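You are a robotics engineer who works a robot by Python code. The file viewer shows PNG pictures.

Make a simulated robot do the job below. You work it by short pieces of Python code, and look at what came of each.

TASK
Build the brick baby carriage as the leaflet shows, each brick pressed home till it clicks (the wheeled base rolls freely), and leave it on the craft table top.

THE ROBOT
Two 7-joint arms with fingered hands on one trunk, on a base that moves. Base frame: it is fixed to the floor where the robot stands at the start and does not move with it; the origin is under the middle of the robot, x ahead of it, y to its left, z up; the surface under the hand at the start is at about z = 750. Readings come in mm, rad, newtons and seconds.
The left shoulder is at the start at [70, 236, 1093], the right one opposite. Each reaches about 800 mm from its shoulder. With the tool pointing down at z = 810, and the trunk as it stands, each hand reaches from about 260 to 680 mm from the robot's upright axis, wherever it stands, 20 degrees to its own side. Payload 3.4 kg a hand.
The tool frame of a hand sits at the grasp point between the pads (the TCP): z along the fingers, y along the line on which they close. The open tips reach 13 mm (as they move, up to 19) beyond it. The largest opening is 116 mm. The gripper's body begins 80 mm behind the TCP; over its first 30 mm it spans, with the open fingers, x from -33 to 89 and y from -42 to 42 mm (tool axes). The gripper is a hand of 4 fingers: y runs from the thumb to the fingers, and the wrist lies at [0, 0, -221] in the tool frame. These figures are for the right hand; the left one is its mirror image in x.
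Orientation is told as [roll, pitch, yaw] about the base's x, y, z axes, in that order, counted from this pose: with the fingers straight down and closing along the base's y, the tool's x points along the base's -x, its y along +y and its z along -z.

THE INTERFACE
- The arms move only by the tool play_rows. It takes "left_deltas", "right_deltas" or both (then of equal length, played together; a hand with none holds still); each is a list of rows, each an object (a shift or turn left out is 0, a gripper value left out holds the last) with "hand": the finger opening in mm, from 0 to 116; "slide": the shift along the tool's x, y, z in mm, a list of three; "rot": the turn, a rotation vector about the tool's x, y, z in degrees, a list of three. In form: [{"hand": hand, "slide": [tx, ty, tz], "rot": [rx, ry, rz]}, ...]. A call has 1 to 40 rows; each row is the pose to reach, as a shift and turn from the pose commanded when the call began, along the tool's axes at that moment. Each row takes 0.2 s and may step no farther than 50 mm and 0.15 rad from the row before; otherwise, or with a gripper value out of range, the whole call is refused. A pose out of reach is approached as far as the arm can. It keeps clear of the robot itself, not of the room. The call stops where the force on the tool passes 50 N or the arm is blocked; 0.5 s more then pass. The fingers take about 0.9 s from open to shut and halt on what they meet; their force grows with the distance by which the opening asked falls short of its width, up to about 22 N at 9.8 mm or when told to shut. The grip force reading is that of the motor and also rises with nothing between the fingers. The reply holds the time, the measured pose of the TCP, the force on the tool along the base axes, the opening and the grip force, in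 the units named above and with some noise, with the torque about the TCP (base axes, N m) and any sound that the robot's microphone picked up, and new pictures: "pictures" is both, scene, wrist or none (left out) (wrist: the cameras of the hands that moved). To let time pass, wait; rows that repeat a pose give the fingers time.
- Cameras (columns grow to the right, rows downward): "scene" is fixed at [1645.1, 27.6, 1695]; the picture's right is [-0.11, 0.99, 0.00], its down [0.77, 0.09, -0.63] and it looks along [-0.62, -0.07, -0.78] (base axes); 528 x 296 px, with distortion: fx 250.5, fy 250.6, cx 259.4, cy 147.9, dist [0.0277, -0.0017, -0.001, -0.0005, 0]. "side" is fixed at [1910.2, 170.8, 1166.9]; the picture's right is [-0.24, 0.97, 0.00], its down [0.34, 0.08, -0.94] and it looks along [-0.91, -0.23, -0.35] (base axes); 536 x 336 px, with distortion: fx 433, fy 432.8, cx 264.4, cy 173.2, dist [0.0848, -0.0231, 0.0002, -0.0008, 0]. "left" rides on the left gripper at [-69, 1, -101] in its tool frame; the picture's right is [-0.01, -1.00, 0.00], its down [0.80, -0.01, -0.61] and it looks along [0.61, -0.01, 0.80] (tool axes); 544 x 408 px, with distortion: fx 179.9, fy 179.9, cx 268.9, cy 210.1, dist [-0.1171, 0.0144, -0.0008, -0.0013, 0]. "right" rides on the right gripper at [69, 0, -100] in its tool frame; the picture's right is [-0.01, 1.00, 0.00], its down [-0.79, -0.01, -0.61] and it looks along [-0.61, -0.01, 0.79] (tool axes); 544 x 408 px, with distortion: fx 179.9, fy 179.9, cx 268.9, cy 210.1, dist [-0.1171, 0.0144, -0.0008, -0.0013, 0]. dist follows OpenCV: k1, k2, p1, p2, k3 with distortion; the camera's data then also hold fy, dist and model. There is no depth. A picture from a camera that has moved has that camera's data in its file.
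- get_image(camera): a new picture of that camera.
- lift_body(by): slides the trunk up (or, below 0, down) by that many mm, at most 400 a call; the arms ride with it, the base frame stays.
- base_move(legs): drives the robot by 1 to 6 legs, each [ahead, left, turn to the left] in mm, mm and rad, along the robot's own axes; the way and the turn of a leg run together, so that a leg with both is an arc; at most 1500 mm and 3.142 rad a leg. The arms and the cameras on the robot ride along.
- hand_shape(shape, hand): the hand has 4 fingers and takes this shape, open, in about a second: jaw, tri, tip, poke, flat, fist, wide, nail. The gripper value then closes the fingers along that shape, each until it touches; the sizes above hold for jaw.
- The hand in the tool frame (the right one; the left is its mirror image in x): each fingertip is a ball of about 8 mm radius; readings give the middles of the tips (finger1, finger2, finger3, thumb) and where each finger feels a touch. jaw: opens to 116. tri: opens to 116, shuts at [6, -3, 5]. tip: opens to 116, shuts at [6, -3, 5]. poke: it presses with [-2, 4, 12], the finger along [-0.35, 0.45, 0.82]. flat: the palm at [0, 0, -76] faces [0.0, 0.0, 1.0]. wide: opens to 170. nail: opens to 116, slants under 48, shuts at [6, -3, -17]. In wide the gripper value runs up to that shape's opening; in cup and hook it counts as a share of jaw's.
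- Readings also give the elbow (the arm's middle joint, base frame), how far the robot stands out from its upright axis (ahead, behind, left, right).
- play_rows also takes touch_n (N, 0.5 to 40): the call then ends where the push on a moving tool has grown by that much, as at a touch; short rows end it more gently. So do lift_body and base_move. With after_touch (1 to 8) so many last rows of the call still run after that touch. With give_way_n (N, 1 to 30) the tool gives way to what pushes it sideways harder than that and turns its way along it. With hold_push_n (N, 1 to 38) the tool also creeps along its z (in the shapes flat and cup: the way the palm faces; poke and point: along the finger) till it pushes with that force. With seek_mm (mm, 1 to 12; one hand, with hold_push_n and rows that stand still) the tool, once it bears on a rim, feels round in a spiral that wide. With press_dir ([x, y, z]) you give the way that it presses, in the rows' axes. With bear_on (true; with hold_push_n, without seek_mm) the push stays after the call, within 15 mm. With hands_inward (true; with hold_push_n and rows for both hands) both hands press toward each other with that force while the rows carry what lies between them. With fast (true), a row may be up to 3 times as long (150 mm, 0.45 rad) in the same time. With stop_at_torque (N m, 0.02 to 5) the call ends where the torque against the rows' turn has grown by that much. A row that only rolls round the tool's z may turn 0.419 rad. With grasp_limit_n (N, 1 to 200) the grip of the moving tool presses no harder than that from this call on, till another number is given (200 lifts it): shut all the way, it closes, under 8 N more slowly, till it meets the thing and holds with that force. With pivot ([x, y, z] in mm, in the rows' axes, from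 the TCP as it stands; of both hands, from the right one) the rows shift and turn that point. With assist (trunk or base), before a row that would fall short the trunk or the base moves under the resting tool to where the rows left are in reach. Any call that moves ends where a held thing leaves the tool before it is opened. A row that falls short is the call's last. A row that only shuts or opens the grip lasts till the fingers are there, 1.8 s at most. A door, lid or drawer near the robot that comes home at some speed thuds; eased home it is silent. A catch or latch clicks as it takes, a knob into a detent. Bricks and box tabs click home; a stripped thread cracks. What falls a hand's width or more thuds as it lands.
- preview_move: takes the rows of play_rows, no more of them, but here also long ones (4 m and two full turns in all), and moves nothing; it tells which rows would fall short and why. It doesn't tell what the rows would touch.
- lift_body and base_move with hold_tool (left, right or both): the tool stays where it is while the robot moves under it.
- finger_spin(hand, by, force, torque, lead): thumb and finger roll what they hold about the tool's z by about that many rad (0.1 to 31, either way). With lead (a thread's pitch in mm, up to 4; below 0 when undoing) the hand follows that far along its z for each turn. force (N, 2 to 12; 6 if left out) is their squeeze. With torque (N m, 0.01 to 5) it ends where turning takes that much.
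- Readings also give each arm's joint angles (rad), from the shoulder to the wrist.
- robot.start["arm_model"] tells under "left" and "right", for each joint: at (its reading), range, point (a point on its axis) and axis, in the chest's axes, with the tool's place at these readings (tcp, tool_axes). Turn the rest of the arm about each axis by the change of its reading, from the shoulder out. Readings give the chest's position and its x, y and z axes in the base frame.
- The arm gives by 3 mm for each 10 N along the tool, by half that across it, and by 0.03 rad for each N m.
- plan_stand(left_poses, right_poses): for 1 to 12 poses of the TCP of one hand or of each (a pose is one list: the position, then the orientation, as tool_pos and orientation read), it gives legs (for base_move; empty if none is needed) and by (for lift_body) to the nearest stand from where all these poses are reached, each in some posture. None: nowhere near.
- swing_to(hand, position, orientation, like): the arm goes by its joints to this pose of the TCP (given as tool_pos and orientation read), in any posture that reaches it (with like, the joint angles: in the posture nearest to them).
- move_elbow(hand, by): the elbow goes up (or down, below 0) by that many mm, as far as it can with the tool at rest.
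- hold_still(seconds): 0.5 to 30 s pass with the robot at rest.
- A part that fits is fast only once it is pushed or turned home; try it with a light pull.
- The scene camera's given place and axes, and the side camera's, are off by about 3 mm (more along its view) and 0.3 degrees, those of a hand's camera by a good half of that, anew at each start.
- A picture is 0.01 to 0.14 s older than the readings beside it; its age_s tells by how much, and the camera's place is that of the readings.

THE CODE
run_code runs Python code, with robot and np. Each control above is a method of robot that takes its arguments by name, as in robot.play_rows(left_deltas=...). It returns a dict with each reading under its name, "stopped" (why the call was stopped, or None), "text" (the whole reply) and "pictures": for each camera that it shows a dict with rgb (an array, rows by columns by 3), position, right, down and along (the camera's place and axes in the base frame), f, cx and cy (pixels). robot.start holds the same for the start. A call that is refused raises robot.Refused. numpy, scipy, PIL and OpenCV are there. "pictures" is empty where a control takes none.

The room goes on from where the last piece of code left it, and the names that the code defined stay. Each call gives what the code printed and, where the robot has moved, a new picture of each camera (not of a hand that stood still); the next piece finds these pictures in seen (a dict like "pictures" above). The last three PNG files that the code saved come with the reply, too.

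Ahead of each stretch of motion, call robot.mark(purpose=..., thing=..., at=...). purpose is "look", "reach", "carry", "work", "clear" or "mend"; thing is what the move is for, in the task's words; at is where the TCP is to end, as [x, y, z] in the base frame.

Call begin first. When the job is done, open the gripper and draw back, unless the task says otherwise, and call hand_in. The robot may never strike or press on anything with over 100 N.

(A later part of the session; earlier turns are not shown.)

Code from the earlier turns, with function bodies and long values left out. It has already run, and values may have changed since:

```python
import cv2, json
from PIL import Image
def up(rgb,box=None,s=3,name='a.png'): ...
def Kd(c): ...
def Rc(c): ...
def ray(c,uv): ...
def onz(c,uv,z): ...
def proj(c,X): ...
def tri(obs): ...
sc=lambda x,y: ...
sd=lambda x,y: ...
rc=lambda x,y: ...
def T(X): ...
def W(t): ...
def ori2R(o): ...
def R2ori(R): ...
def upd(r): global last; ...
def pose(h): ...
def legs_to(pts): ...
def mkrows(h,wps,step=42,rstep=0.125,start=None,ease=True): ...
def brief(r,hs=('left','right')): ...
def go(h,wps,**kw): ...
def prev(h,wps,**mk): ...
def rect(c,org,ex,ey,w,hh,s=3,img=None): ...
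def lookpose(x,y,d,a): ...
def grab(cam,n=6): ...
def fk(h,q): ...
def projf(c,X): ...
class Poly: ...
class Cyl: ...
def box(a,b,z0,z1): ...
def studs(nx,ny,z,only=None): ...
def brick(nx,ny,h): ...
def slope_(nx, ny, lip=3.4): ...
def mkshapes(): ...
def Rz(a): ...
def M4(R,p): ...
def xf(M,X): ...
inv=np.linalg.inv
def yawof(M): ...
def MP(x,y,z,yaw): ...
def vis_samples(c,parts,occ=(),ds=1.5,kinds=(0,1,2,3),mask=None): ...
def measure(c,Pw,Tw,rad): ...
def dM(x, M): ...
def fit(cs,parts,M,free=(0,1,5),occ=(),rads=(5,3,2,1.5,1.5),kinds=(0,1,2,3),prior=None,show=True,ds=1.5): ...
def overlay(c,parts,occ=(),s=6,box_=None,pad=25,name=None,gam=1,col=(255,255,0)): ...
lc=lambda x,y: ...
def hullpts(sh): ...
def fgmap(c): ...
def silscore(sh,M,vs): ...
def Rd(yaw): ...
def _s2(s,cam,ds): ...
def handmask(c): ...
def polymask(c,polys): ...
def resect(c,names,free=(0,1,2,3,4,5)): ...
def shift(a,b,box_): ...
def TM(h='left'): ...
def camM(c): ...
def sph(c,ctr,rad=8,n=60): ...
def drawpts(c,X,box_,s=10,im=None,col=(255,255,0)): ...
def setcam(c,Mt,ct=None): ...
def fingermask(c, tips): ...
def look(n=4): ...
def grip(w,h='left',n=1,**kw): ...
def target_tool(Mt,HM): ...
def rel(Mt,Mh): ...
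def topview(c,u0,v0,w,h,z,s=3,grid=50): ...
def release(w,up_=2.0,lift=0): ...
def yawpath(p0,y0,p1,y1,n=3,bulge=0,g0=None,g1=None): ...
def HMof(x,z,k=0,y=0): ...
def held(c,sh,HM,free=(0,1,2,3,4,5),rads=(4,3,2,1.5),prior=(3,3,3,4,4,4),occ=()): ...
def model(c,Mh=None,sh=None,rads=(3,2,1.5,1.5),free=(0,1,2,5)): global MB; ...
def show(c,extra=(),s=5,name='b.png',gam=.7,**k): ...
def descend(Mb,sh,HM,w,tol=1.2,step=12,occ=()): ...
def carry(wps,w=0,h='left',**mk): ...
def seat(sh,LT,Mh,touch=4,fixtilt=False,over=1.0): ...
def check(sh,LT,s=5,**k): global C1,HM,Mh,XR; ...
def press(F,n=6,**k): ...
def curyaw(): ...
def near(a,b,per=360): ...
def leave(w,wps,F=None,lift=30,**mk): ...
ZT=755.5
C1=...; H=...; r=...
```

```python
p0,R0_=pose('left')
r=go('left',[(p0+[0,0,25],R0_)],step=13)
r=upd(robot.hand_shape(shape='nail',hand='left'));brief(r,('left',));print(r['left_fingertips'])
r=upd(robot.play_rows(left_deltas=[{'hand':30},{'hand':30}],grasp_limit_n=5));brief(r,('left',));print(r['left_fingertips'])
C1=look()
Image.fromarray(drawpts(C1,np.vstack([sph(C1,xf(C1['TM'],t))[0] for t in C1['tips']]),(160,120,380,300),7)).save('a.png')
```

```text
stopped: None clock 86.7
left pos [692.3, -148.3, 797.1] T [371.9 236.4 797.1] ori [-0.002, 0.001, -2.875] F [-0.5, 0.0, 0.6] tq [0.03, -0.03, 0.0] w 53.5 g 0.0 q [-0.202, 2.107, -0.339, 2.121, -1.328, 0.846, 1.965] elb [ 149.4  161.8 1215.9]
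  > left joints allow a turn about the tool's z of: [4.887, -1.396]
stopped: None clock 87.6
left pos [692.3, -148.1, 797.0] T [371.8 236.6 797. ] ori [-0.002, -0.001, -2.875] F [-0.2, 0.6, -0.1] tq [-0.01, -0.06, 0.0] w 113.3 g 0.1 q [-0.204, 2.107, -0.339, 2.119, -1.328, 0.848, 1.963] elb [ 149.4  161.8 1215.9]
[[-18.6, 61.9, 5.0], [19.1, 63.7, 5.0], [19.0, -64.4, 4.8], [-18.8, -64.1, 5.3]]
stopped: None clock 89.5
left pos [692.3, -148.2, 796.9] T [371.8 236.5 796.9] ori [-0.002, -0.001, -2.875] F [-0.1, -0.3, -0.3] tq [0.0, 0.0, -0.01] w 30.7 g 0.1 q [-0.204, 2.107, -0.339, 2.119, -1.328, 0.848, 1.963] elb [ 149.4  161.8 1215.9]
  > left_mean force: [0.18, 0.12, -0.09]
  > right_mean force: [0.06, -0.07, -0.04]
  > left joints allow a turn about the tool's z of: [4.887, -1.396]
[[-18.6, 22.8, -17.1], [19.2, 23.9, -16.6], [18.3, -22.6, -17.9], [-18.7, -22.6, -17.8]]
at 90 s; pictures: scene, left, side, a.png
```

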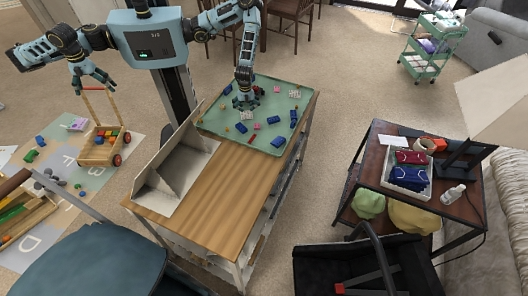

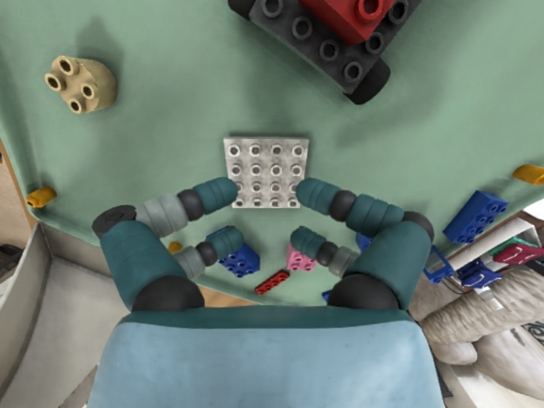

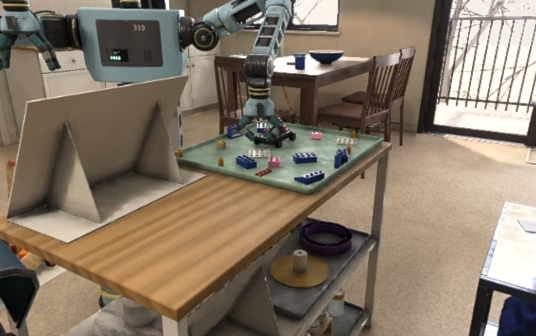

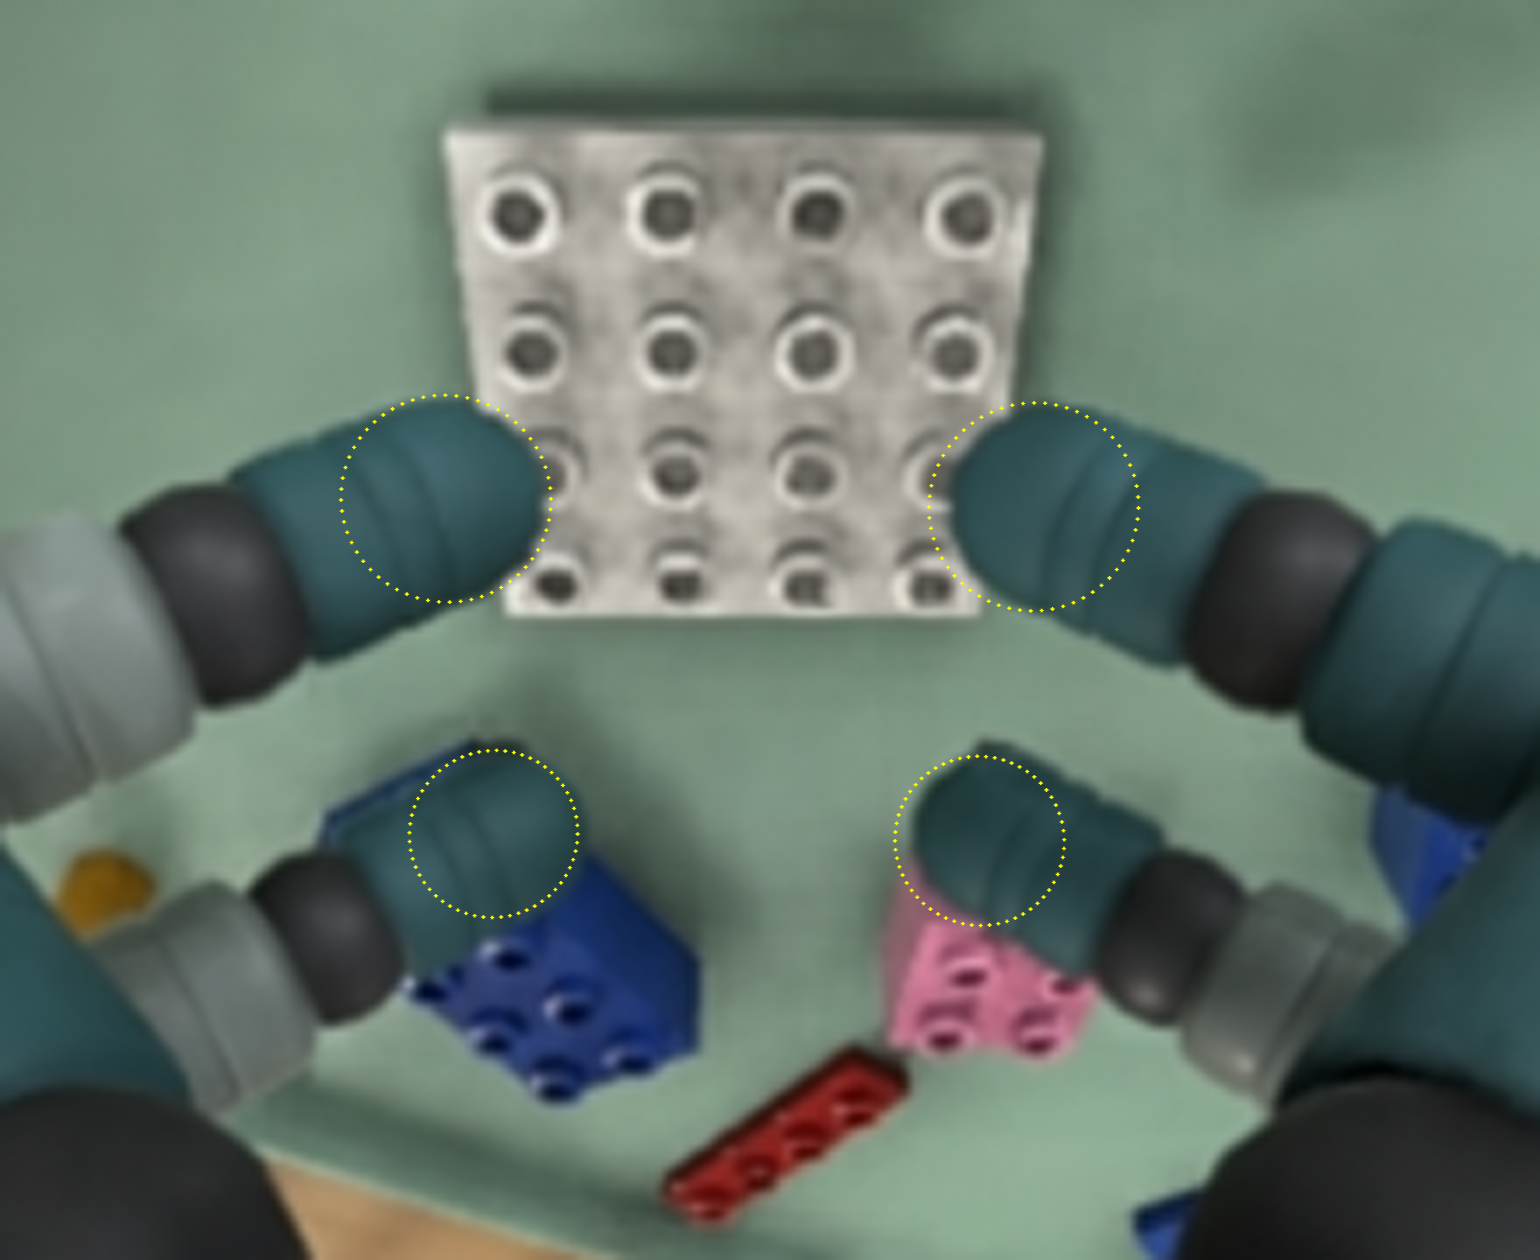

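```python
def fingermask(c,tips):
    m=np.zeros((408,544),np.uint8);m[300:]=1;c0=setcam(dict(c),np.eye(4))
    for k,t in enumerate(tips):
        t=np.array(t,float);sy=1 if k<2 else -1;w=abs(t[1])
        if t[2]<-8: ch=[(t,9.5),(np.array([t[0],sy*(w+14),-30.6]),10.5),(np.array([t[0],sy*(w*.8+38),-48]),13),(np.array([t[0],sy*28,-72]),15)]
        else: ch=[(t,9.5),(np.array([t[0],sy*(w*.88+11),-13]),10.5),(np.array([t[0],sy*(w*.56+28.5),-38]),13),(np.array([t[0],sy*26,-72]),14)]
        for (a,ra),(b,rb) in zip(ch,ch[1:]):
            uv=np.vstack([projf(c0,sph(c0,a,ra,24)[0]),projf(c0,sph(c0,b,rb,24)[0])])
            cv2.fillConvexPoly(m,cv2.convexHull(np.round(uv).astype(np.int32)),1)
    return m>0
C1['mask']=fingermask(C1,C1['tips'])
Mb=fit(C1,'p44',MP(692,-149,ZT,195.4),rads=(4,3,2,1.5));Mb=fit(C1,'p44',Mb,free=(0,1,2,5),rads=(2,1.5))
p,R=target_tool(Mb,HMof(0,0))
r=go('left',[(p+[0,0,20],R,18),(p+[0,0,7],R,18)],step=10);print(r['left_fingertips'])
C1=look();Mh,H=held(C1,'p44',inv(TM())@Mb)
r=upd(robot.play_rows(left_deltas=[{'slide':[H[0,3],H[1,3],(H[2,3]-0)*k/3]} for k in(1,2,3,3)]));brief(r,('left',));print(r['left_fingertips'])
C1=look();Mh,H=held(C1,'p44',inv(TM())@Mh);overlay(C1,[('p44',Mh)],s=6,name='b.png');
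```

```text
fit d [-0.07, 0.23, 0.0, 0.0, 0.0, 0.05] pos [691.93, -148.77, 755.5] yaw -164.55 tilt [0.0, 0.0] n 257 inl 0.83 sd [0.04, 0.06, 0.11]
fit d [0.27, 0.06, -0.75, 0.0, 0.0, 0.01] pos [692.21, -148.71, 754.75] yaw -164.54 tilt [0.0, 0.0] n 259 inl 0.89 sd [0.07, 0.06, 0.16, 0.1]
stopped: None clock 91.1
left pos [691.8, -148.8, 763.3] T [371.6 235.8 763.3] ori [-0.002, -0.001, -2.875] F [-0.2, -0.7, -0.3] tq [0.05, 0.02, 0.01] w 17.0 g 0.1 q [-0.346, 2.053, -0.281, 2.086, -1.426, 0.798, 2.019] elb [ 159.1  174.5 1196.3]
  > left joints allow a turn about the tool's z of: [4.887, -1.396]
[[-18.9, 15.0, -17.5], [19.1, 14.8, -19.3], [18.8, -15.6, -19.0], [-18.9, -17.0, -17.7]]
fit d [1.06, 0.13, 0.11, -0.02, -0.31, -0.3] pos [693.26, -148.58, 754.85] yaw -164.83 tilt [-0.31, 0.02] n 185 inl 0.83 sd [0.1, 0.05, 0.15, 0.3, 0.22, 0.11]
  in tool [1.48, 0.19, 8.44] drot [-0.1, 0.29, 0.3]
stopped: None clock 92.1
left pos [694.4, -148.5, 756.6] T [373.9 236.9 756.6] ori [-0.002, -0.001, -2.877] F [0.7, 0.2, 0.9] tq [-0.02, 0.01, 0.03] w 17.9 g 0.1 q [-0.401, 2.035, -0.241, 2.07, -1.45, 0.792, 2.035] elb [ 158.6  180.9 1189.3]
  > left joints allow a turn about the tool's z of: [4.887, -1.396]
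[[-18.8, 17.3, -17.3], [18.6, 17.4, -18.1], [18.2, -17.3, -16.5], [-18.9, -17.0, -17.7]]
fit d [0.15, 0.67, 1.37, -0.31, 0.07, -0.06] pos [693.41, -147.91, 756.23] yaw -164.89 tilt [-0.23, 0.33] n 173 inl 0.87 sd [0.1, 0.06, 0.15, 0.32, 0.23, 0.13]
  in tool [-0.8, -0.83, 0.38] drot [-0.28, -0.15, 0.06]
at 92 s; pictures: scene, left, side, b.png
```

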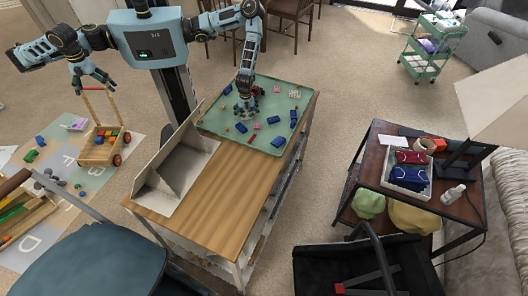

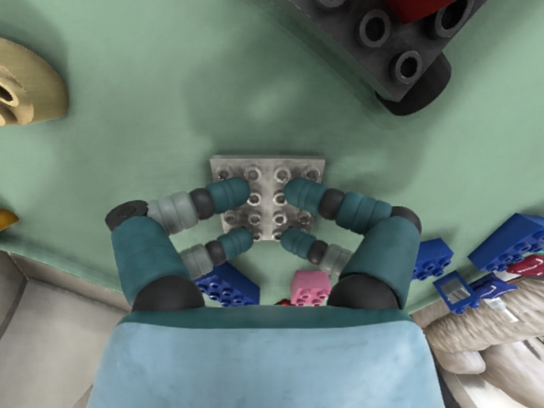

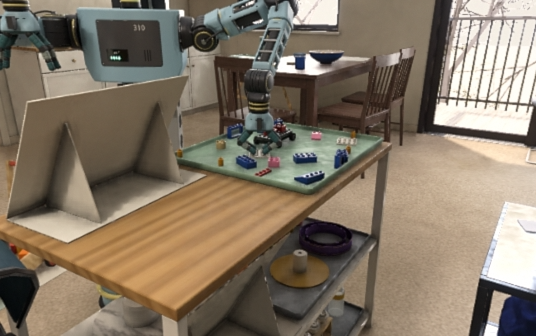

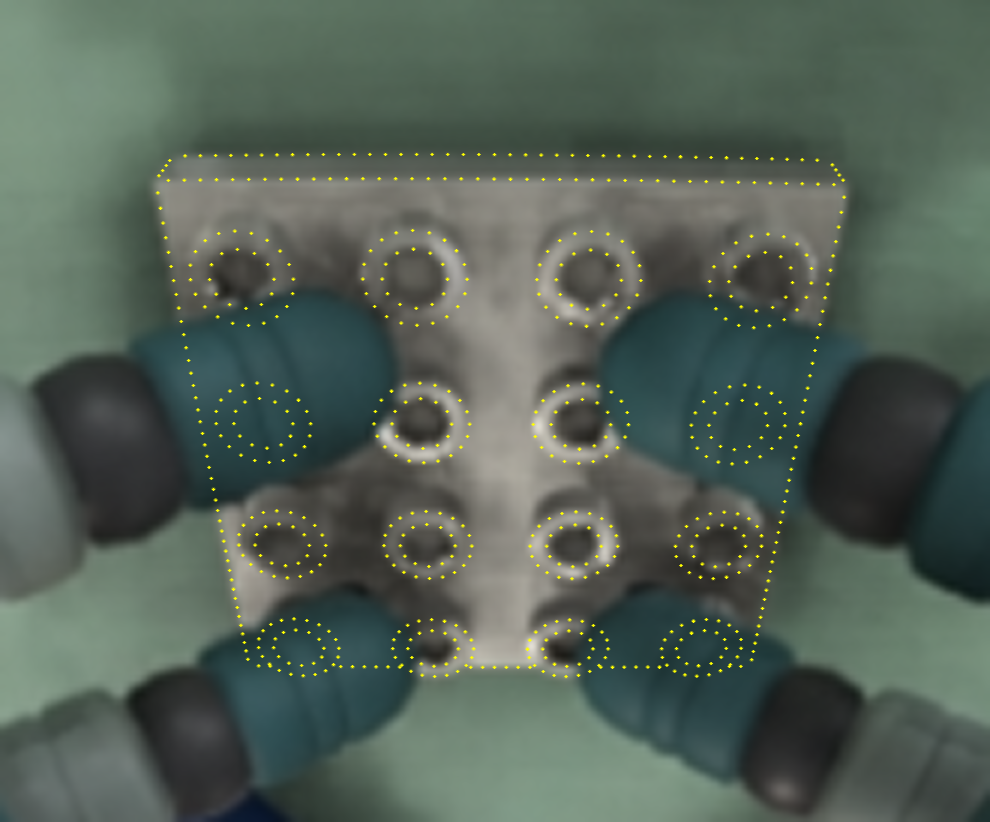

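```python
r=upd(robot.play_rows(left_deltas=[{'slide':[-0.5,-0.6,2]},{'slide':[-0.5,-0.6,3.5]},{'slide':[-0.5,-0.6,3.5]}]));brief(r,('left',));print(r['left_fingertips'])
C1=look();Mh,H=held(C1,'p44',inv(TM())@Mh)
```

```text
stopped: None clock 92.9
left pos [693.8, -149.4, 753.7] T [373.6 235.8 753.7] ori [-0.002, 0.001, -2.875] F [-0.2, 0.9, 8.8] tq [0.01, 0.0, 0.0] w 18.3 g 0.1 q [-0.412, 2.032, -0.236, 2.065, -1.456, 0.791, 2.035] elb [ 160.2  179.8 1188.4]
  > left joints allow a turn about the tool's z of: [5.061, -1.396]
[[-19.1, 16.1, -18.2], [18.3, 15.7, -17.9], [19.0, -15.4, -17.6], [-18.9, -17.0, -17.7]]
fit d [-0.51, -0.96, -1.22, 0.16, 0.11, 0.0] pos [692.9, -148.86, 755.01] yaw -164.89 tilt [-0.12, 0.16] n 154 inl 0.89 sd [0.1, 0.06, 0.15, 0.33, 0.22, 0.14]
  in tool [-0.73, -0.76, -1.31] drot [0.19, -0.06, 0.0]
at 93 s; pictures: scene, side
```

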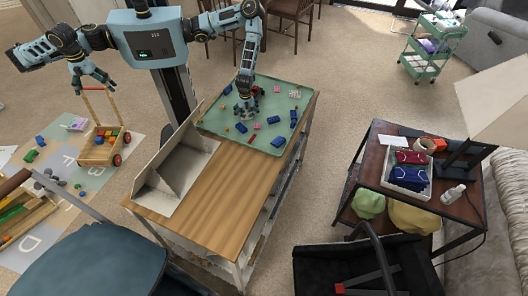

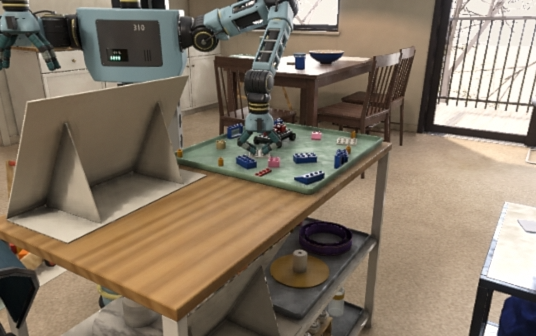

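```python
r=upd(robot.play_rows(left_deltas=[{'hand':0},{'hand':0}],grasp_limit_n=5));brief(r,('left',));print(r['left_fingertips'])
C1=look();Mh,H=held(C1,'p44',inv(TM())@Mh);overlay(C1,[('p44',Mh)],s=5,name='b.png');
```

```text
stopped: None clock 93.9
left pos [692.8, -149.1, 751.4] T [372.6 235.8 751.4] ori [-0.002, -0.002, -2.875] F [-0.2, -0.2, 0.7] tq [0.01, 0.03, 0.0] w 6.8 g 4.2 q [-0.421, 2.028, -0.232, 2.063, -1.459, 0.787, 2.039] elb [ 162.1  182.1 1185.6]
  > left_mean force: [-0.13, 0.23, 4.97]
  > left_touch: [[-19.6, 8.6, -14.8], -, -, -]
  > right_mean force: [0.33, -0.04, 0.11]
  > left joints allow a turn about the tool's z of: [5.061, -1.396]
[[-19.2, 9.4, -19.0], [18.8, 10.1, -20.5], [19.1, -9.4, -19.4], [-18.7, -10.5, -18.8]]
fit d [-0.42, -0.13, 1.1, -0.0, -0.86, 0.48] pos [692.48, -148.99, 756.11] yaw -164.41 tilt [-0.99, 0.16] n 124 inl 0.92 sd [0.09, 0.07, 0.19, 0.5, 0.32, 0.19]
  in tool [-0.29, -0.2, -4.7] drot [-0.23, 0.83, -0.48]
at 94 s; pictures: scene, left, side, b.png
```

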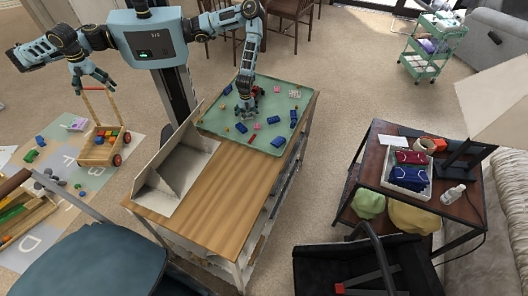

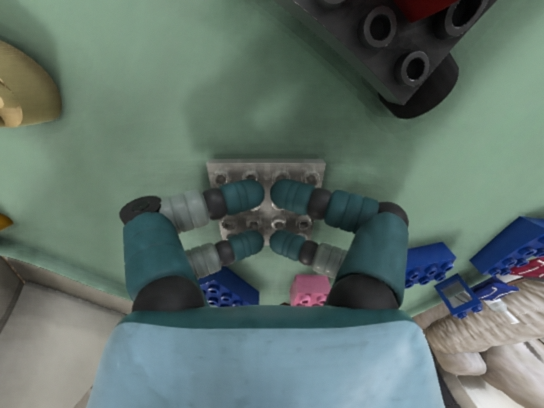

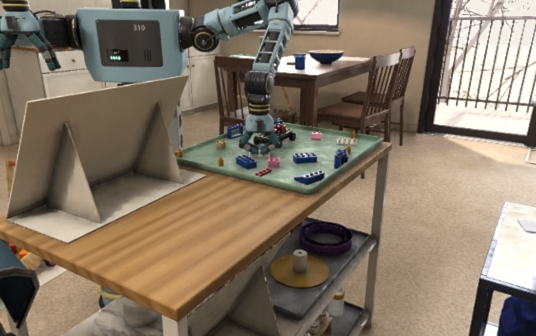

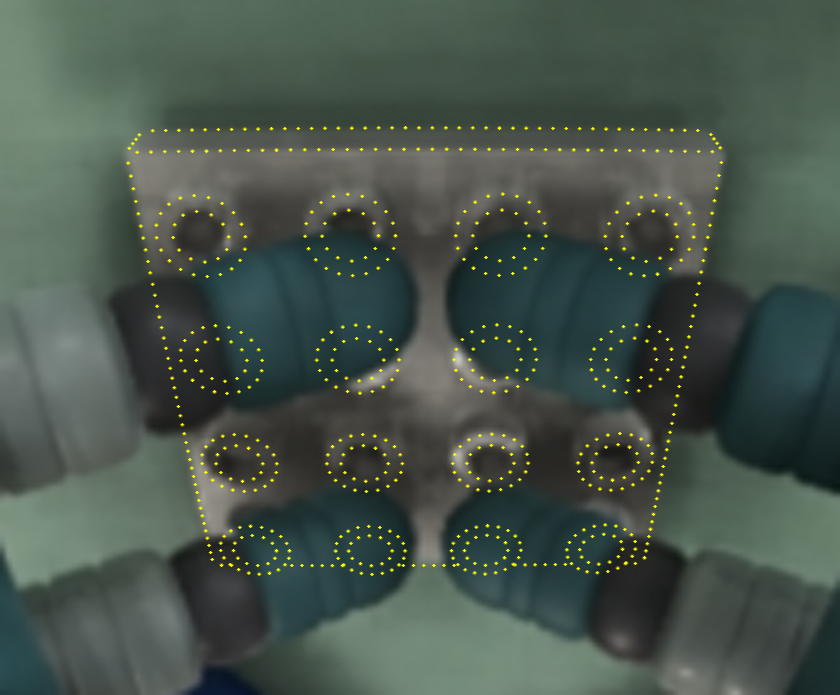

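```python
r=upd(robot.play_rows(left_deltas=[{'slide':[0,0,-3]},{'slide':[0,0,-7]},{'slide':[0,0,-12]}]));brief(r,('left',));print(r['left_fingertips'])
C1=look();Mh,H=held(C1,'p44',H,prior=(3,3,8,4,4,4),rads=(6,4,3,2,1.5));overlay(C1,[('p44',Mh)],s=5,name='b.png');
```

```text
stopped: stopped in row 3 (left hand): the held thing left the tool; the commanded pose is now the measured one clock 95.2
left pos [693.6, -146.7, 761.0] T [372.6 238.3 761. ] ori [-0.002, -0.001, -2.875] F [0.6, -0.3, 0.4] tq [0.02, -0.03, 0.02] w 1.7 g 4.1 q [-0.36, 2.044, -0.271, 2.077, -1.433, 0.798, 2.019] elb [ 155.6  175.6 1194.1]
  > left joints allow a turn about the tool's z of: [4.887, -1.396]
  > stopped in row 3 (left hand): the held thing left the tool; the commanded pose is now the measured one
[[-19.1, 7.2, -18.7], [19.2, 8.1, -18.6], [19.1, -6.7, -19.0], [-18.4, -7.9, -18.4]]
fit d [1.14, -2.57, -0.99, 4.63, -2.19, -3.95] pos [694.41, -149.16, 764.72] yaw -168.54 tilt [-3.37, -4.32] n 110 inl 0.80 sd [0.14, 0.1, 0.33, 0.74, 0.44, 0.28]
  in tool [0.13, 2.58, -3.73] drot [3.89, 3.34, 3.94]
at 95 s; pictures: scene, left, side, b.png
```

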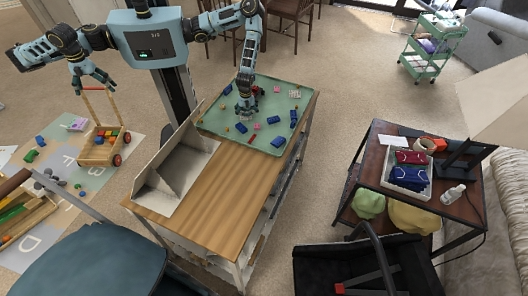

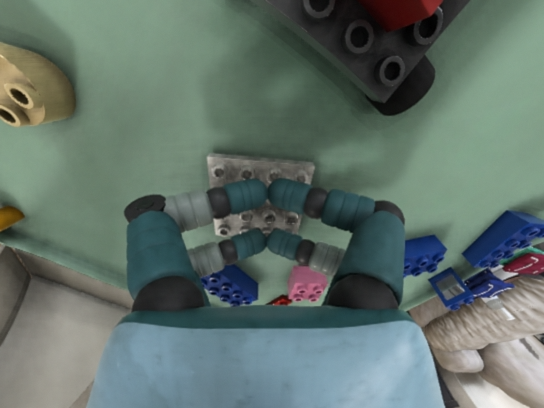

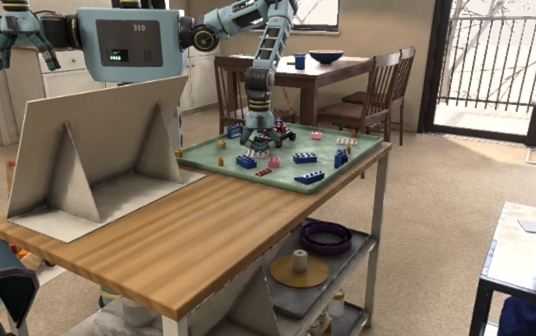

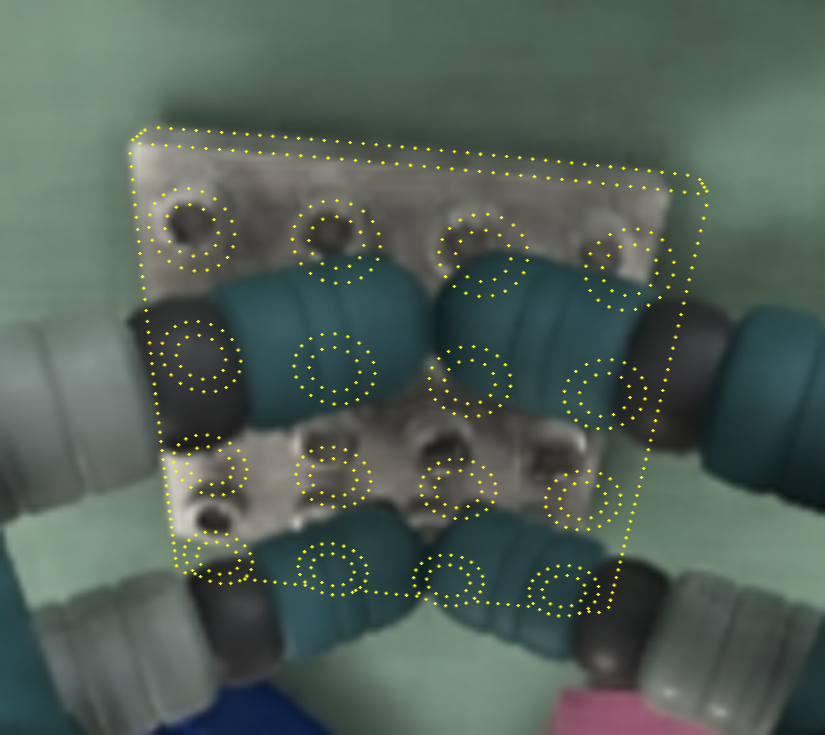

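```python
r=upd(robot.play_rows(left_deltas=[{'slide':[0,0,-4],'hand':18},{'slide':[0,0,-4],'hand':18}]));brief(r,('left',));print(r['left_fingertips'])
C1=look();M0=Mh.copy();M0=MP(Mh[0,3],Mh[1,3],ZT,yawof(Mh))
Mb=fit(C1,'p44',M0,rads=(8,6,4,3,2,1.5));Mb=fit(C1,'p44',Mb,free=(0,1,2,5),rads=(2,1.5));overlay(C1,[('p44',Mb)],s=5,name='b.png');
```

```text
stopped: None clock 96.1
left pos [691.4, -146.5, 764.6] T [370.5 237.8 764.6] ori [-0.002, -0.001, -2.875] F [-0.7, -1.1, -0.7] tq [-0.01, 0.01, 0.01] w 17.1 g 0.1 q [-0.344, 2.049, -0.279, 2.08, -1.424, 0.801, 2.012] elb [ 154.3  176.5 1196.8]
  > left joints allow a turn about the tool's z of: [4.887, -1.396]
[[-19.6, 17.1, -17.2], [19.1, 17.1, -17.6], [18.3, -16.8, -16.5], [-19.2, -16.1, -17.2]]
fit d [1.11, -2.24, 0.0, 0.0, 0.0, -1.21] pos [695.52, -151.41, 755.5] yaw -169.75 tilt [0.0, 0.0] n 176 inl 0.89 sd [0.04, 0.05, 0.1]
fit d [0.0, 0.0, -0.0, 0.0, 0.0, 0.0] pos [695.52, -151.41, 755.5] yaw -169.75 tilt [0.0, 0.0] n 176 inl 0.89 sd [0.08, 0.05, 0.15, 0.1]
at 96 s; pictures: scene, left, side, b.png
```

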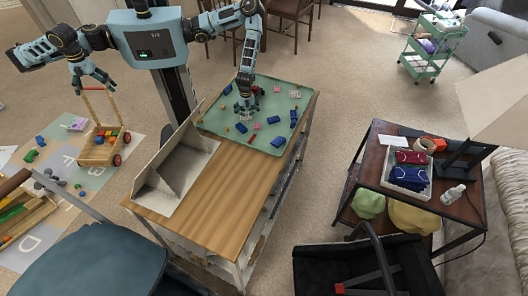

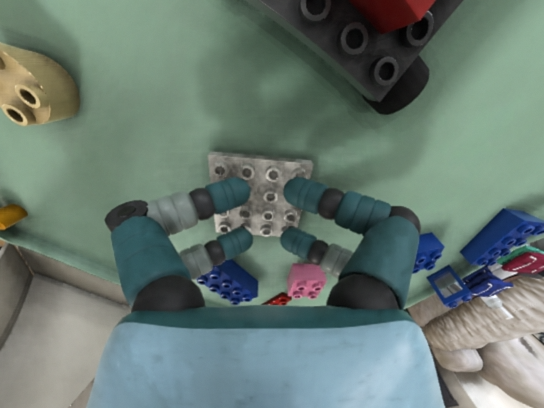

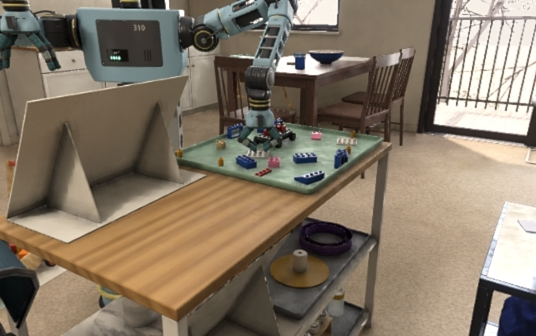

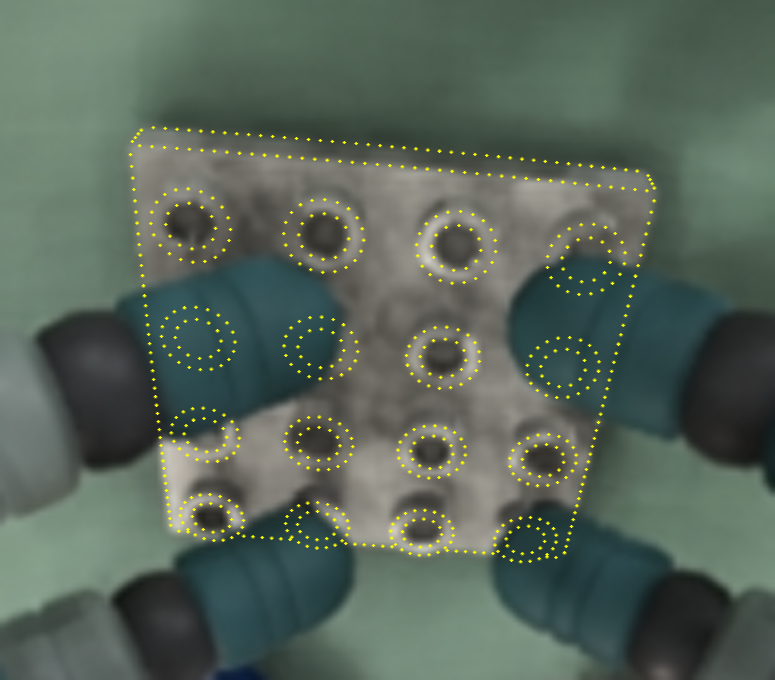

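```python
p,R=target_tool(Mb,HMof(-3,-1.5))
r=go('left',[(p+[0,0,7],R),(p-[0,0,2.5],R)],step=4,ease=False)
C1=look();Mh,H=held(C1,'p44',inv(TM())@Mb)
r=upd(robot.play_rows(left_deltas=[{'hand':7},{'hand':7}],grasp_limit_n=2.5));brief(r,('left',));print(r['left_fingertips'])
C1=look();Mh,H=held(C1,'p44',H)
r=upd(robot.play_rows(left_deltas=[{'slide':[0,0,-3]},{'slide':[0,0,-7]},{'slide':[0,0,-12]}]));brief(r,('left',));print(r['left_fingertips'])
C1=look();Mh,H=held(C1,'p44',H,prior=(3,3,8,4,4,4),rads=(6,4,3,2,1.5));overlay(C1,[('p44',Mh)],s=4,name='b.png');
```

```text
stopped: None clock 97.7
left pos [698.7, -152.5, 755.0] T [379.3 234.4 755. ] ori [0.0, 0.001, -2.966] F [-1.7, -0.7, 4.1] tq [-0.02, -0.11, 0.02] w 17.8 g 0.1 q [-0.438, 2.021, -0.192, 2.061, -1.464, 0.805, 1.965] elb [ 161.4  183.1 1181.1]
  > left_touch: [-, [19.5, 19.9, -12.4], [21.0, -20.2, -11.8], -]
  > left joints allow a turn about the tool's z of: [4.887, -1.047]
fit d [0.13, -0.47, 0.7, 0.07, -0.01, -0.22] pos [695.65, -151.87, 756.2] yaw -169.97 tilt [-0.01, -0.07] n 173 inl 0.90 sd [0.08, 0.06, 0.13, 0.32, 0.21, 0.12]
  in tool [-2.89, -1.15, -1.2] drot [0.06, 0.02, 0.22]
stopped: None clock 98.4
left pos [698.8, -152.1, 755.3] T [379.2 234.9 755.3] ori [0.0, 0.003, -2.964] F [-2.1, 0.2, 9.5] tq [0.04, -0.11, 0.07] w 11.8 g 2.3 q [-0.436, 2.021, -0.194, 2.061, -1.463, 0.805, 1.965] elb [ 161.4  183.1 1181.1]
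  > left_mean force: [-1.46, 0.15, 6.28]
  > right_mean force: [0.1, 0.32, 0.22]
  > left joints allow a turn about the tool's z of: [4.887, -1.047]
[[-19.2, 13.9, -17.6], [18.0, 15.0, -17.6], [18.7, -14.5, -18.4], [-18.7, -13.1, -18.2]]
fit d [0.72, -0.81, -0.07, -0.33, -0.14, 0.91] pos [696.46, -152.29, 756.42] yaw -168.94 tilt [-0.27, 0.24] n 158 inl 0.86 sd [0.09, 0.06, 0.15, 0.34, 0.22, 0.14]
  in tool [-2.33, -0.23, -1.13] drot [-0.34, 0.08, -0.91]
stopped: stopped in row 3 (left hand): the held thing left the tool; the commanded pose is now the measured one clock 99.7
left pos [700.0, -151.4, 761.5] T [380.2 235.9 761.5] ori [0.0, 0.0, -2.964] F [0.6, -0.7, 0.0] tq [0.0, -0.04, -0.01] w 7.9 g 0.0 q [-0.398, 2.032, -0.215, 2.072, -1.445, 0.817, 1.955] elb [ 158.7  181.6 1188.3]
  > left joints allow a turn about the tool's z of: [4.887, -1.047]
  > stopped in row 3 (left hand): the held thing left the tool; the commanded pose is now the measured one
[[-18.9, 10.7, -18.0], [18.8, 11.7, -17.7], [19.4, -11.7, -18.6], [-18.5, -10.6, -17.9]]
fit d [0.32, -0.11, -1.32, 1.69, -0.66, 1.32] pos [697.99, -151.7, 761.31] yaw -167.63 tilt [-0.75, -1.43] n 102 inl 0.68 sd [0.14, 0.09, 0.28, 0.54, 0.43, 0.19]
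  in tool [-2.03, -0.06, 0.19] drot [1.55, 0.95, -1.32]
at 100 s; pictures: scene, left, side, b.png
```

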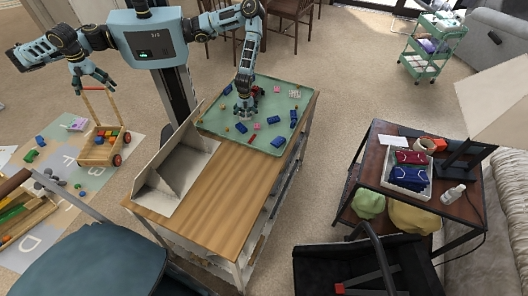

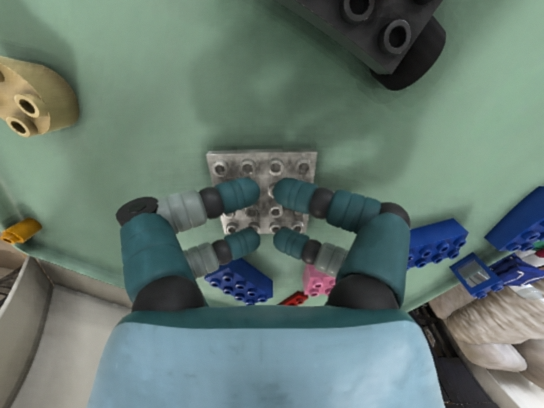

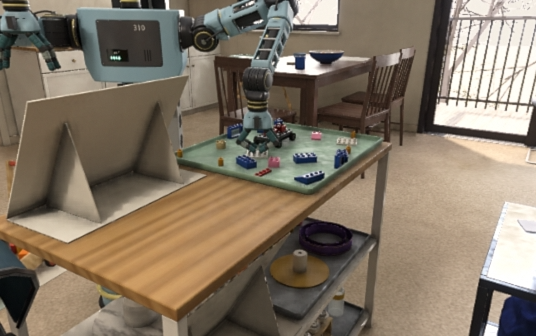

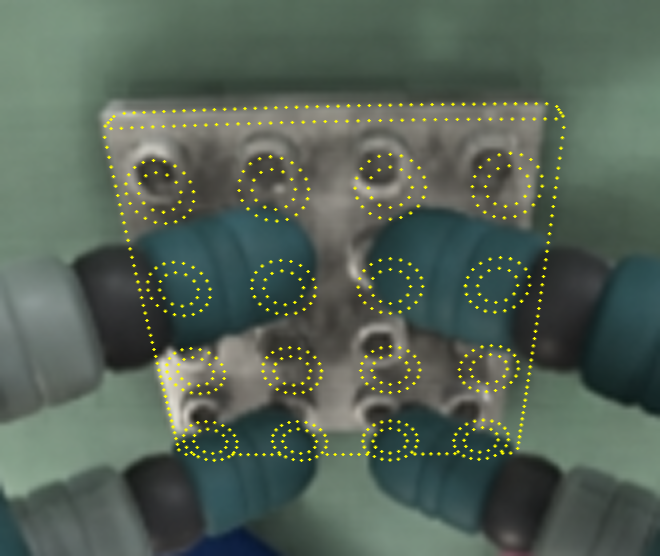

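```python
p0,R0_=pose('left')
r=upd(robot.play_rows(left_deltas=[{'slide':[0,0,-12],'hand':18},{'slide':[0,0,-28],'hand':30},{'slide':[0,0,-40],'hand':40}]))
r=upd(robot.hand_shape(shape='jaw',hand='left'))
C1=look();Mb=fit(C1,'p44',MP(Mh[0,3],Mh[1,3],ZT,yawof(Mh)),rads=(8,6,4,3,2,1.5));Mb=fit(C1,'p44',Mb,free=(0,1,2,5),rads=(2,1.5))
p,R=target_tool(Mb,HMof(0,13))
r=go('left',[(p+[0,0,25],R,57),(p+[0,0,12],R,57)],step=8,grasp_limit_n=10);print(r['left_fingertips'])
C1=look();Mh,H=held(C1,'p44',inv(TM())@Mb)
d=H[2,3]-13+3.5
r=upd(robot.play_rows(left_deltas=[{'slide':[H[0,3],H[1,3],d*k/4]} for k in(1,2,3,4,4)]));brief(r,('left',));print(r['left_fingertips'])
C1=look();Mh,H=held(C1,'p44',HMof(0,14))
```

```text
fit d [0.05, -3.17, 0.0, 0.0, 0.0, -0.57] pos [698.03, -154.87, 755.5] yaw -168.20 tilt [0.0, 0.0] n 310 inl 0.88 sd [0.04, 0.04, 0.09]
fit d [0.12, 0.01, -0.33, 0.0, 0.0, 0.02] pos [698.16, -154.85, 755.17] yaw -168.18 tilt [0.0, 0.0] n 310 inl 0.88 sd [0.07, 0.04, 0.15, 0.09]
stopped: None clock 103.1
left pos [698.5, -153.8, 779.7] T [379.5 233.1 779.7] ori [0.003, -0.002, -2.937] F [0.9, 1.1, -0.2] tq [-0.02, 0.01, -0.04] w 55.1 g 0.0 q [-0.302, 2.059, -0.265, 2.103, -1.398, 0.841, 1.963] elb [ 150.8  173.5 1202. ]
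  > left joints allow a turn about the tool's z of: [4.887, -1.396]
[[-19.1, 35.6, 3.7], [19.0, 36.2, 4.4], [19.1, -35.7, 4.5], [-18.8, -35.8, 4.0]]
fit d [-0.05, 0.94, 0.09, -0.29, -0.07, 0.13] pos [698.1, -153.91, 755.26] yaw -168.05 tilt [-0.07, 0.29] n 262 inl 0.91 sd [0.09, 0.05, 0.15, 0.29, 0.2, 0.12]
  in tool [-0.36, -0.04, 24.44] drot [-0.3, 0.01, -0.13]
stopped: None clock 104.2
left pos [696.8, -154.6, 770.7] T [378.1 231.9 770.7] ori [0.0, -0.002, -2.938] F [-2.6, -0.2, 16.3] tq [-0.03, -0.02, 0.02] w 58.0 g 0.1 q [-0.351, 2.042, -0.244, 2.091, -1.428, 0.827, 1.976] elb [ 155.7  176.8 1194.4]
  > left joints allow a turn about the tool's z of: [4.887, -1.047]
[[-18.7, 36.8, 4.1], [19.3, 37.6, 3.8], [19.6, -36.3, 3.9], [-19.5, -37.4, 4.2]]
fit d [0.88, 0.4, -0.53, -0.0, -0.08, 0.1] pos [697.65, -154.2, 756.17] yaw -168.24 tilt [0.03, 0.03] n 251 inl 0.86 sd [0.09, 0.05, 0.14, 0.27, 0.19, 0.13]
  in tool [0.94, -0.22, 14.53] drot [-0.02, 0.08, -0.1]
at 104 s; pictures: scene, left, side
```

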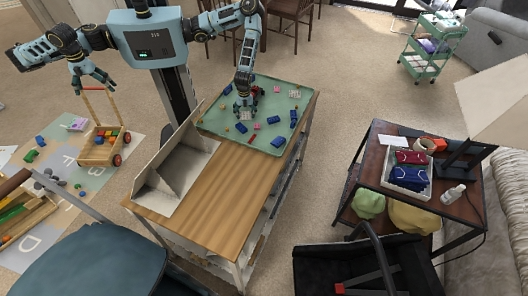

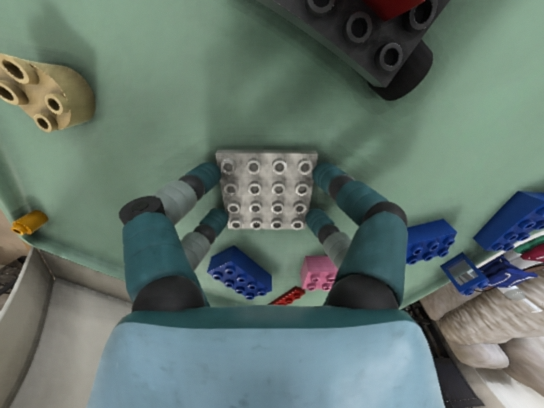

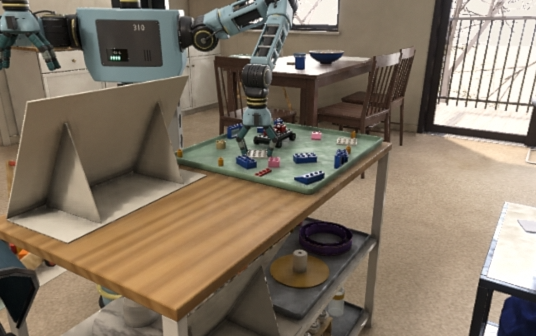

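```python
r=upd(robot.play_rows(left_deltas=[{'slide':[0.5,0,2],'hand':60},{'slide':[0.5,0,4],'hand':60},{'slide':[0.5,0,4],'hand':60}]));brief(r,('left',));print(r['left_fingertips'])
C1=look();Mh,H=held(C1,'p44',HMof(0,13))
r=upd(robot.play_rows(left_deltas=[{'hand':0},{'hand':0}],grasp_limit_n=5));brief(r,('left',));print(r['left_fingertips'])
C1=look();Mh,H=held(C1,'p44',HMof(0,15),prior=(3,3,8,4,4,4),rads=(5,4,3,2,1.5))
```

```text
stopped: None clock 105.0
left pos [697.6, -153.8, 768.5] T [378.6 232.9 768.5] ori [-0.004, 0.001, -2.934] F [-3.7, -1.1, 24.7] tq [-0.04, -0.05, 0.05] w 59.9 g 0.0 q [-0.368, 2.039, -0.23, 2.082, -1.435, 0.827, 1.981] elb [ 155.6  178.6 1194. ]
  > left joints allow a turn about the tool's z of: [4.887, -1.047]
[[-19.0, 38.6, 4.3], [18.0, 39.5, 4.0], [19.0, -39.4, 3.7], [-19.0, -38.2, 4.1]]
fit d [0.21, 0.54, -0.23, -0.35, 0.02, 0.18] pos [697.81, -153.2, 755.27] yaw -167.93 tilt [0.01, 0.11] n 253 inl 0.88 sd [0.09, 0.04, 0.14, 0.24, 0.18, 0.11]
  in tool [0.31, -0.49, 13.23] drot [-0.34, -0.09, -0.18]
stopped: None clock 107.2
left pos [697.2, -154.6, 770.7] T [378.5 232.  770.7] ori [-0.003, 0.001, -2.934] F [-4.2, 0.3, 34.5] tq [-0.11, 0.17, 0.17] w 44.5 g 0.1 q [-0.36, 2.039, -0.232, 2.082, -1.426, 0.833, 1.974] elb [ 152.7  179.8 1192.6]
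  > left_mean force: [-2.27, -0.02, 22.56]
  > left_touch: [[-19.2, 31.2, 8.2], [19.4, 29.9, 8.0], [19.8, -30.0, 8.1], [-19.0, -29.3, 7.5]]
  > right_mean force: [0.0, 0.02, 0.27]
  > left joints allow a turn about the tool's z of: [4.887, -1.047]
[[-19.7, 31.2, 3.4], [19.4, 30.1, 3.7], [18.6, -29.9, 4.3], [-18.0, -29.0, 5.2]]
fit d [1.07, 0.98, -0.44, 0.02, 0.0, 0.28] pos [698.28, -153.57, 755.26] yaw -167.82 tilt [-0.01, -0.2] n 184 inl 0.83 sd [0.13, 0.07, 0.2, 0.36, 0.23, 0.16]
  in tool [1.25, -0.74, 15.44] drot [0.02, -0.0, -0.28]
at 107 s; pictures: scene, left, side
```

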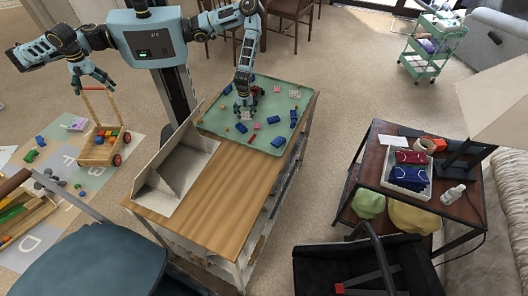

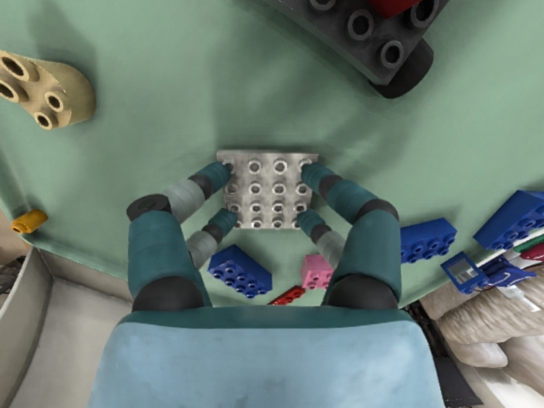

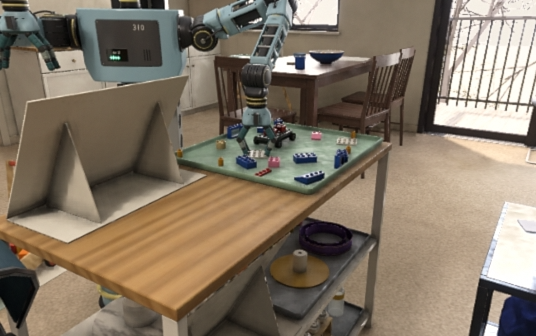

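```python
r=upd(robot.play_rows(left_deltas=[{'slide':[0,0,-3],'hand':0},{'slide':[0,0,-4],'hand':0},{'slide':[0,0,-4],'hand':0}],grasp_limit_n=7));brief(r,('left',));print(r['left_fingertips'])
C1=look();Mh,H=held(C1,'p44',HMof(1,15.4),prior=(3,3,8,4,4,4),rads=(5,4,3,2,1.5));overlay(C1,[('p44',Mh)],s=4,name='b.png');
```

```text
stopped: stopped in row 3 (left hand): the force on the tool passed its limit at 69 N (the readings are from after the stop); the commanded pose is now the measured one clock 108.3
left pos [699.5, -154.4, 774.7] T [380.6 232.9 774.7] ori [-0.006, 0.002, -2.929] F [1.5, 0.6, 8.4] tq [-0.18, -0.3, 0.09] w 30.1 g 7.3 q [-0.34, 2.049, -0.239, 2.091, -1.421, 0.836, 1.983] elb [ 157.2  177.6 1197.7]
  > left_touch: [-, [21.6, 14.5, 10.3], -, [-22.9, -26.0, 9.1]]
  > left joints allow a turn about the tool's z of: [4.887, -1.047]
  > stops so far: 1, the hardest at 69 N
  > stopped in row 3 (left hand): the force on the tool passed its limit at 69 N (the readings are from after the stop); the commanded pose is now the measured one
[[-18.8, 18.5, 2.2], [18.8, 14.2, 1.7], [19.2, -13.2, 2.3], [-19.9, -22.0, 2.8]]
fit d [0.19, -0.05, -2.6, -0.46, -0.36, -2.34] pos [700.67, -154.14, 756.7] yaw -170.16 tilt [-0.41, 0.11] n 160 inl 0.86 sd [0.13, 0.07, 0.21, 0.35, 0.3, 0.13]
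  in tool [1.17, 0.1, 18.0] drot [-0.54, 0.27, 2.34]
at 108 s; hardest force stop 69 N; pictures: scene, left, side, b.png
```

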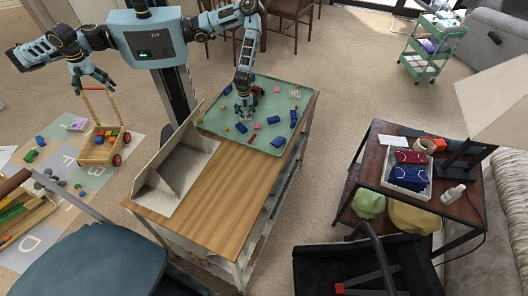

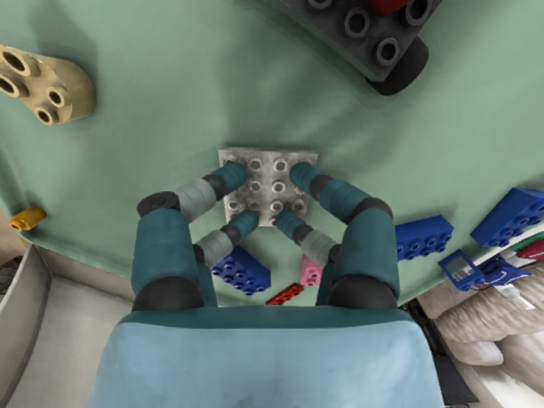

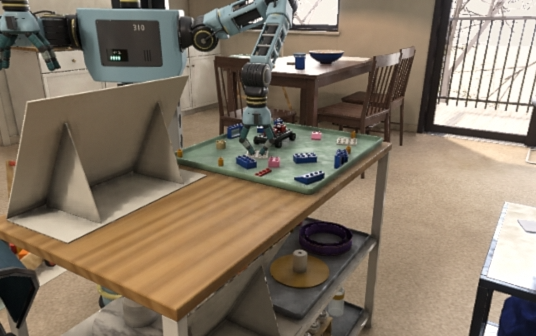

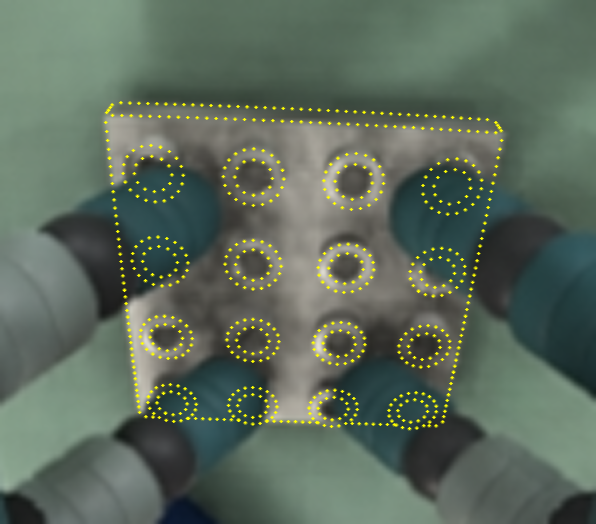

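```python
r=upd(robot.play_rows(left_deltas=[{'slide':[0,0,-2]},{'slide':[0,0,-5]},{'slide':[0,0,-9]},{'slide':[0,0,-14]}]));brief(r,('left',));print(r['left_fingertips'])
C1=look();Mh,H=held(C1,'p44',H,prior=(3,3,10,4,4,4),rads=(8,6,4,3,2,1.5));overlay(C1,[('p44',Mh)],s=4,name='b.png');
```

```text
stopped: stopped in row 4 (left hand): the held thing left the tool; the commanded pose is now the measured one clock 109.8
left pos [698.7, -153.5, 781.8] T [379.6 233.5 781.8] ori [-0.002, -0.001, -2.932] F [-0.2, -0.4, -0.2] tq [-0.03, 0.0, 0.03] w 0.8 g 1.2 q [-0.298, 2.061, -0.262, 2.105, -1.398, 0.85, 1.969] elb [ 154.5  174.9 1200.5]
  > left joints allow a turn about the tool's z of: [4.887, -1.396]
  > stops so far: 1, the hardest at 69 N
  > stopped in row 4 (left hand): the held thing left the tool; the commanded pose is now the measured one
[[-19.3, 7.6, 5.1], [19.2, 7.7, 5.2], [19.3, -7.5, 4.9], [-19.2, -9.6, 5.2]]
fit d [2.83, 1.46, -8.29, -0.76, 1.14, 1.49] pos [702.67, -151.87, 755.51] yaw -168.85 tilt [0.83, 1.14] n 85 inl 0.53 sd [0.16, 0.15, 0.41, 0.96, 0.76, 0.36]
  in tool [4.25, -0.72, 26.29] drot [-0.5, -1.27, -1.48]
at 110 s; pictures: scene, left, side, b.png
```

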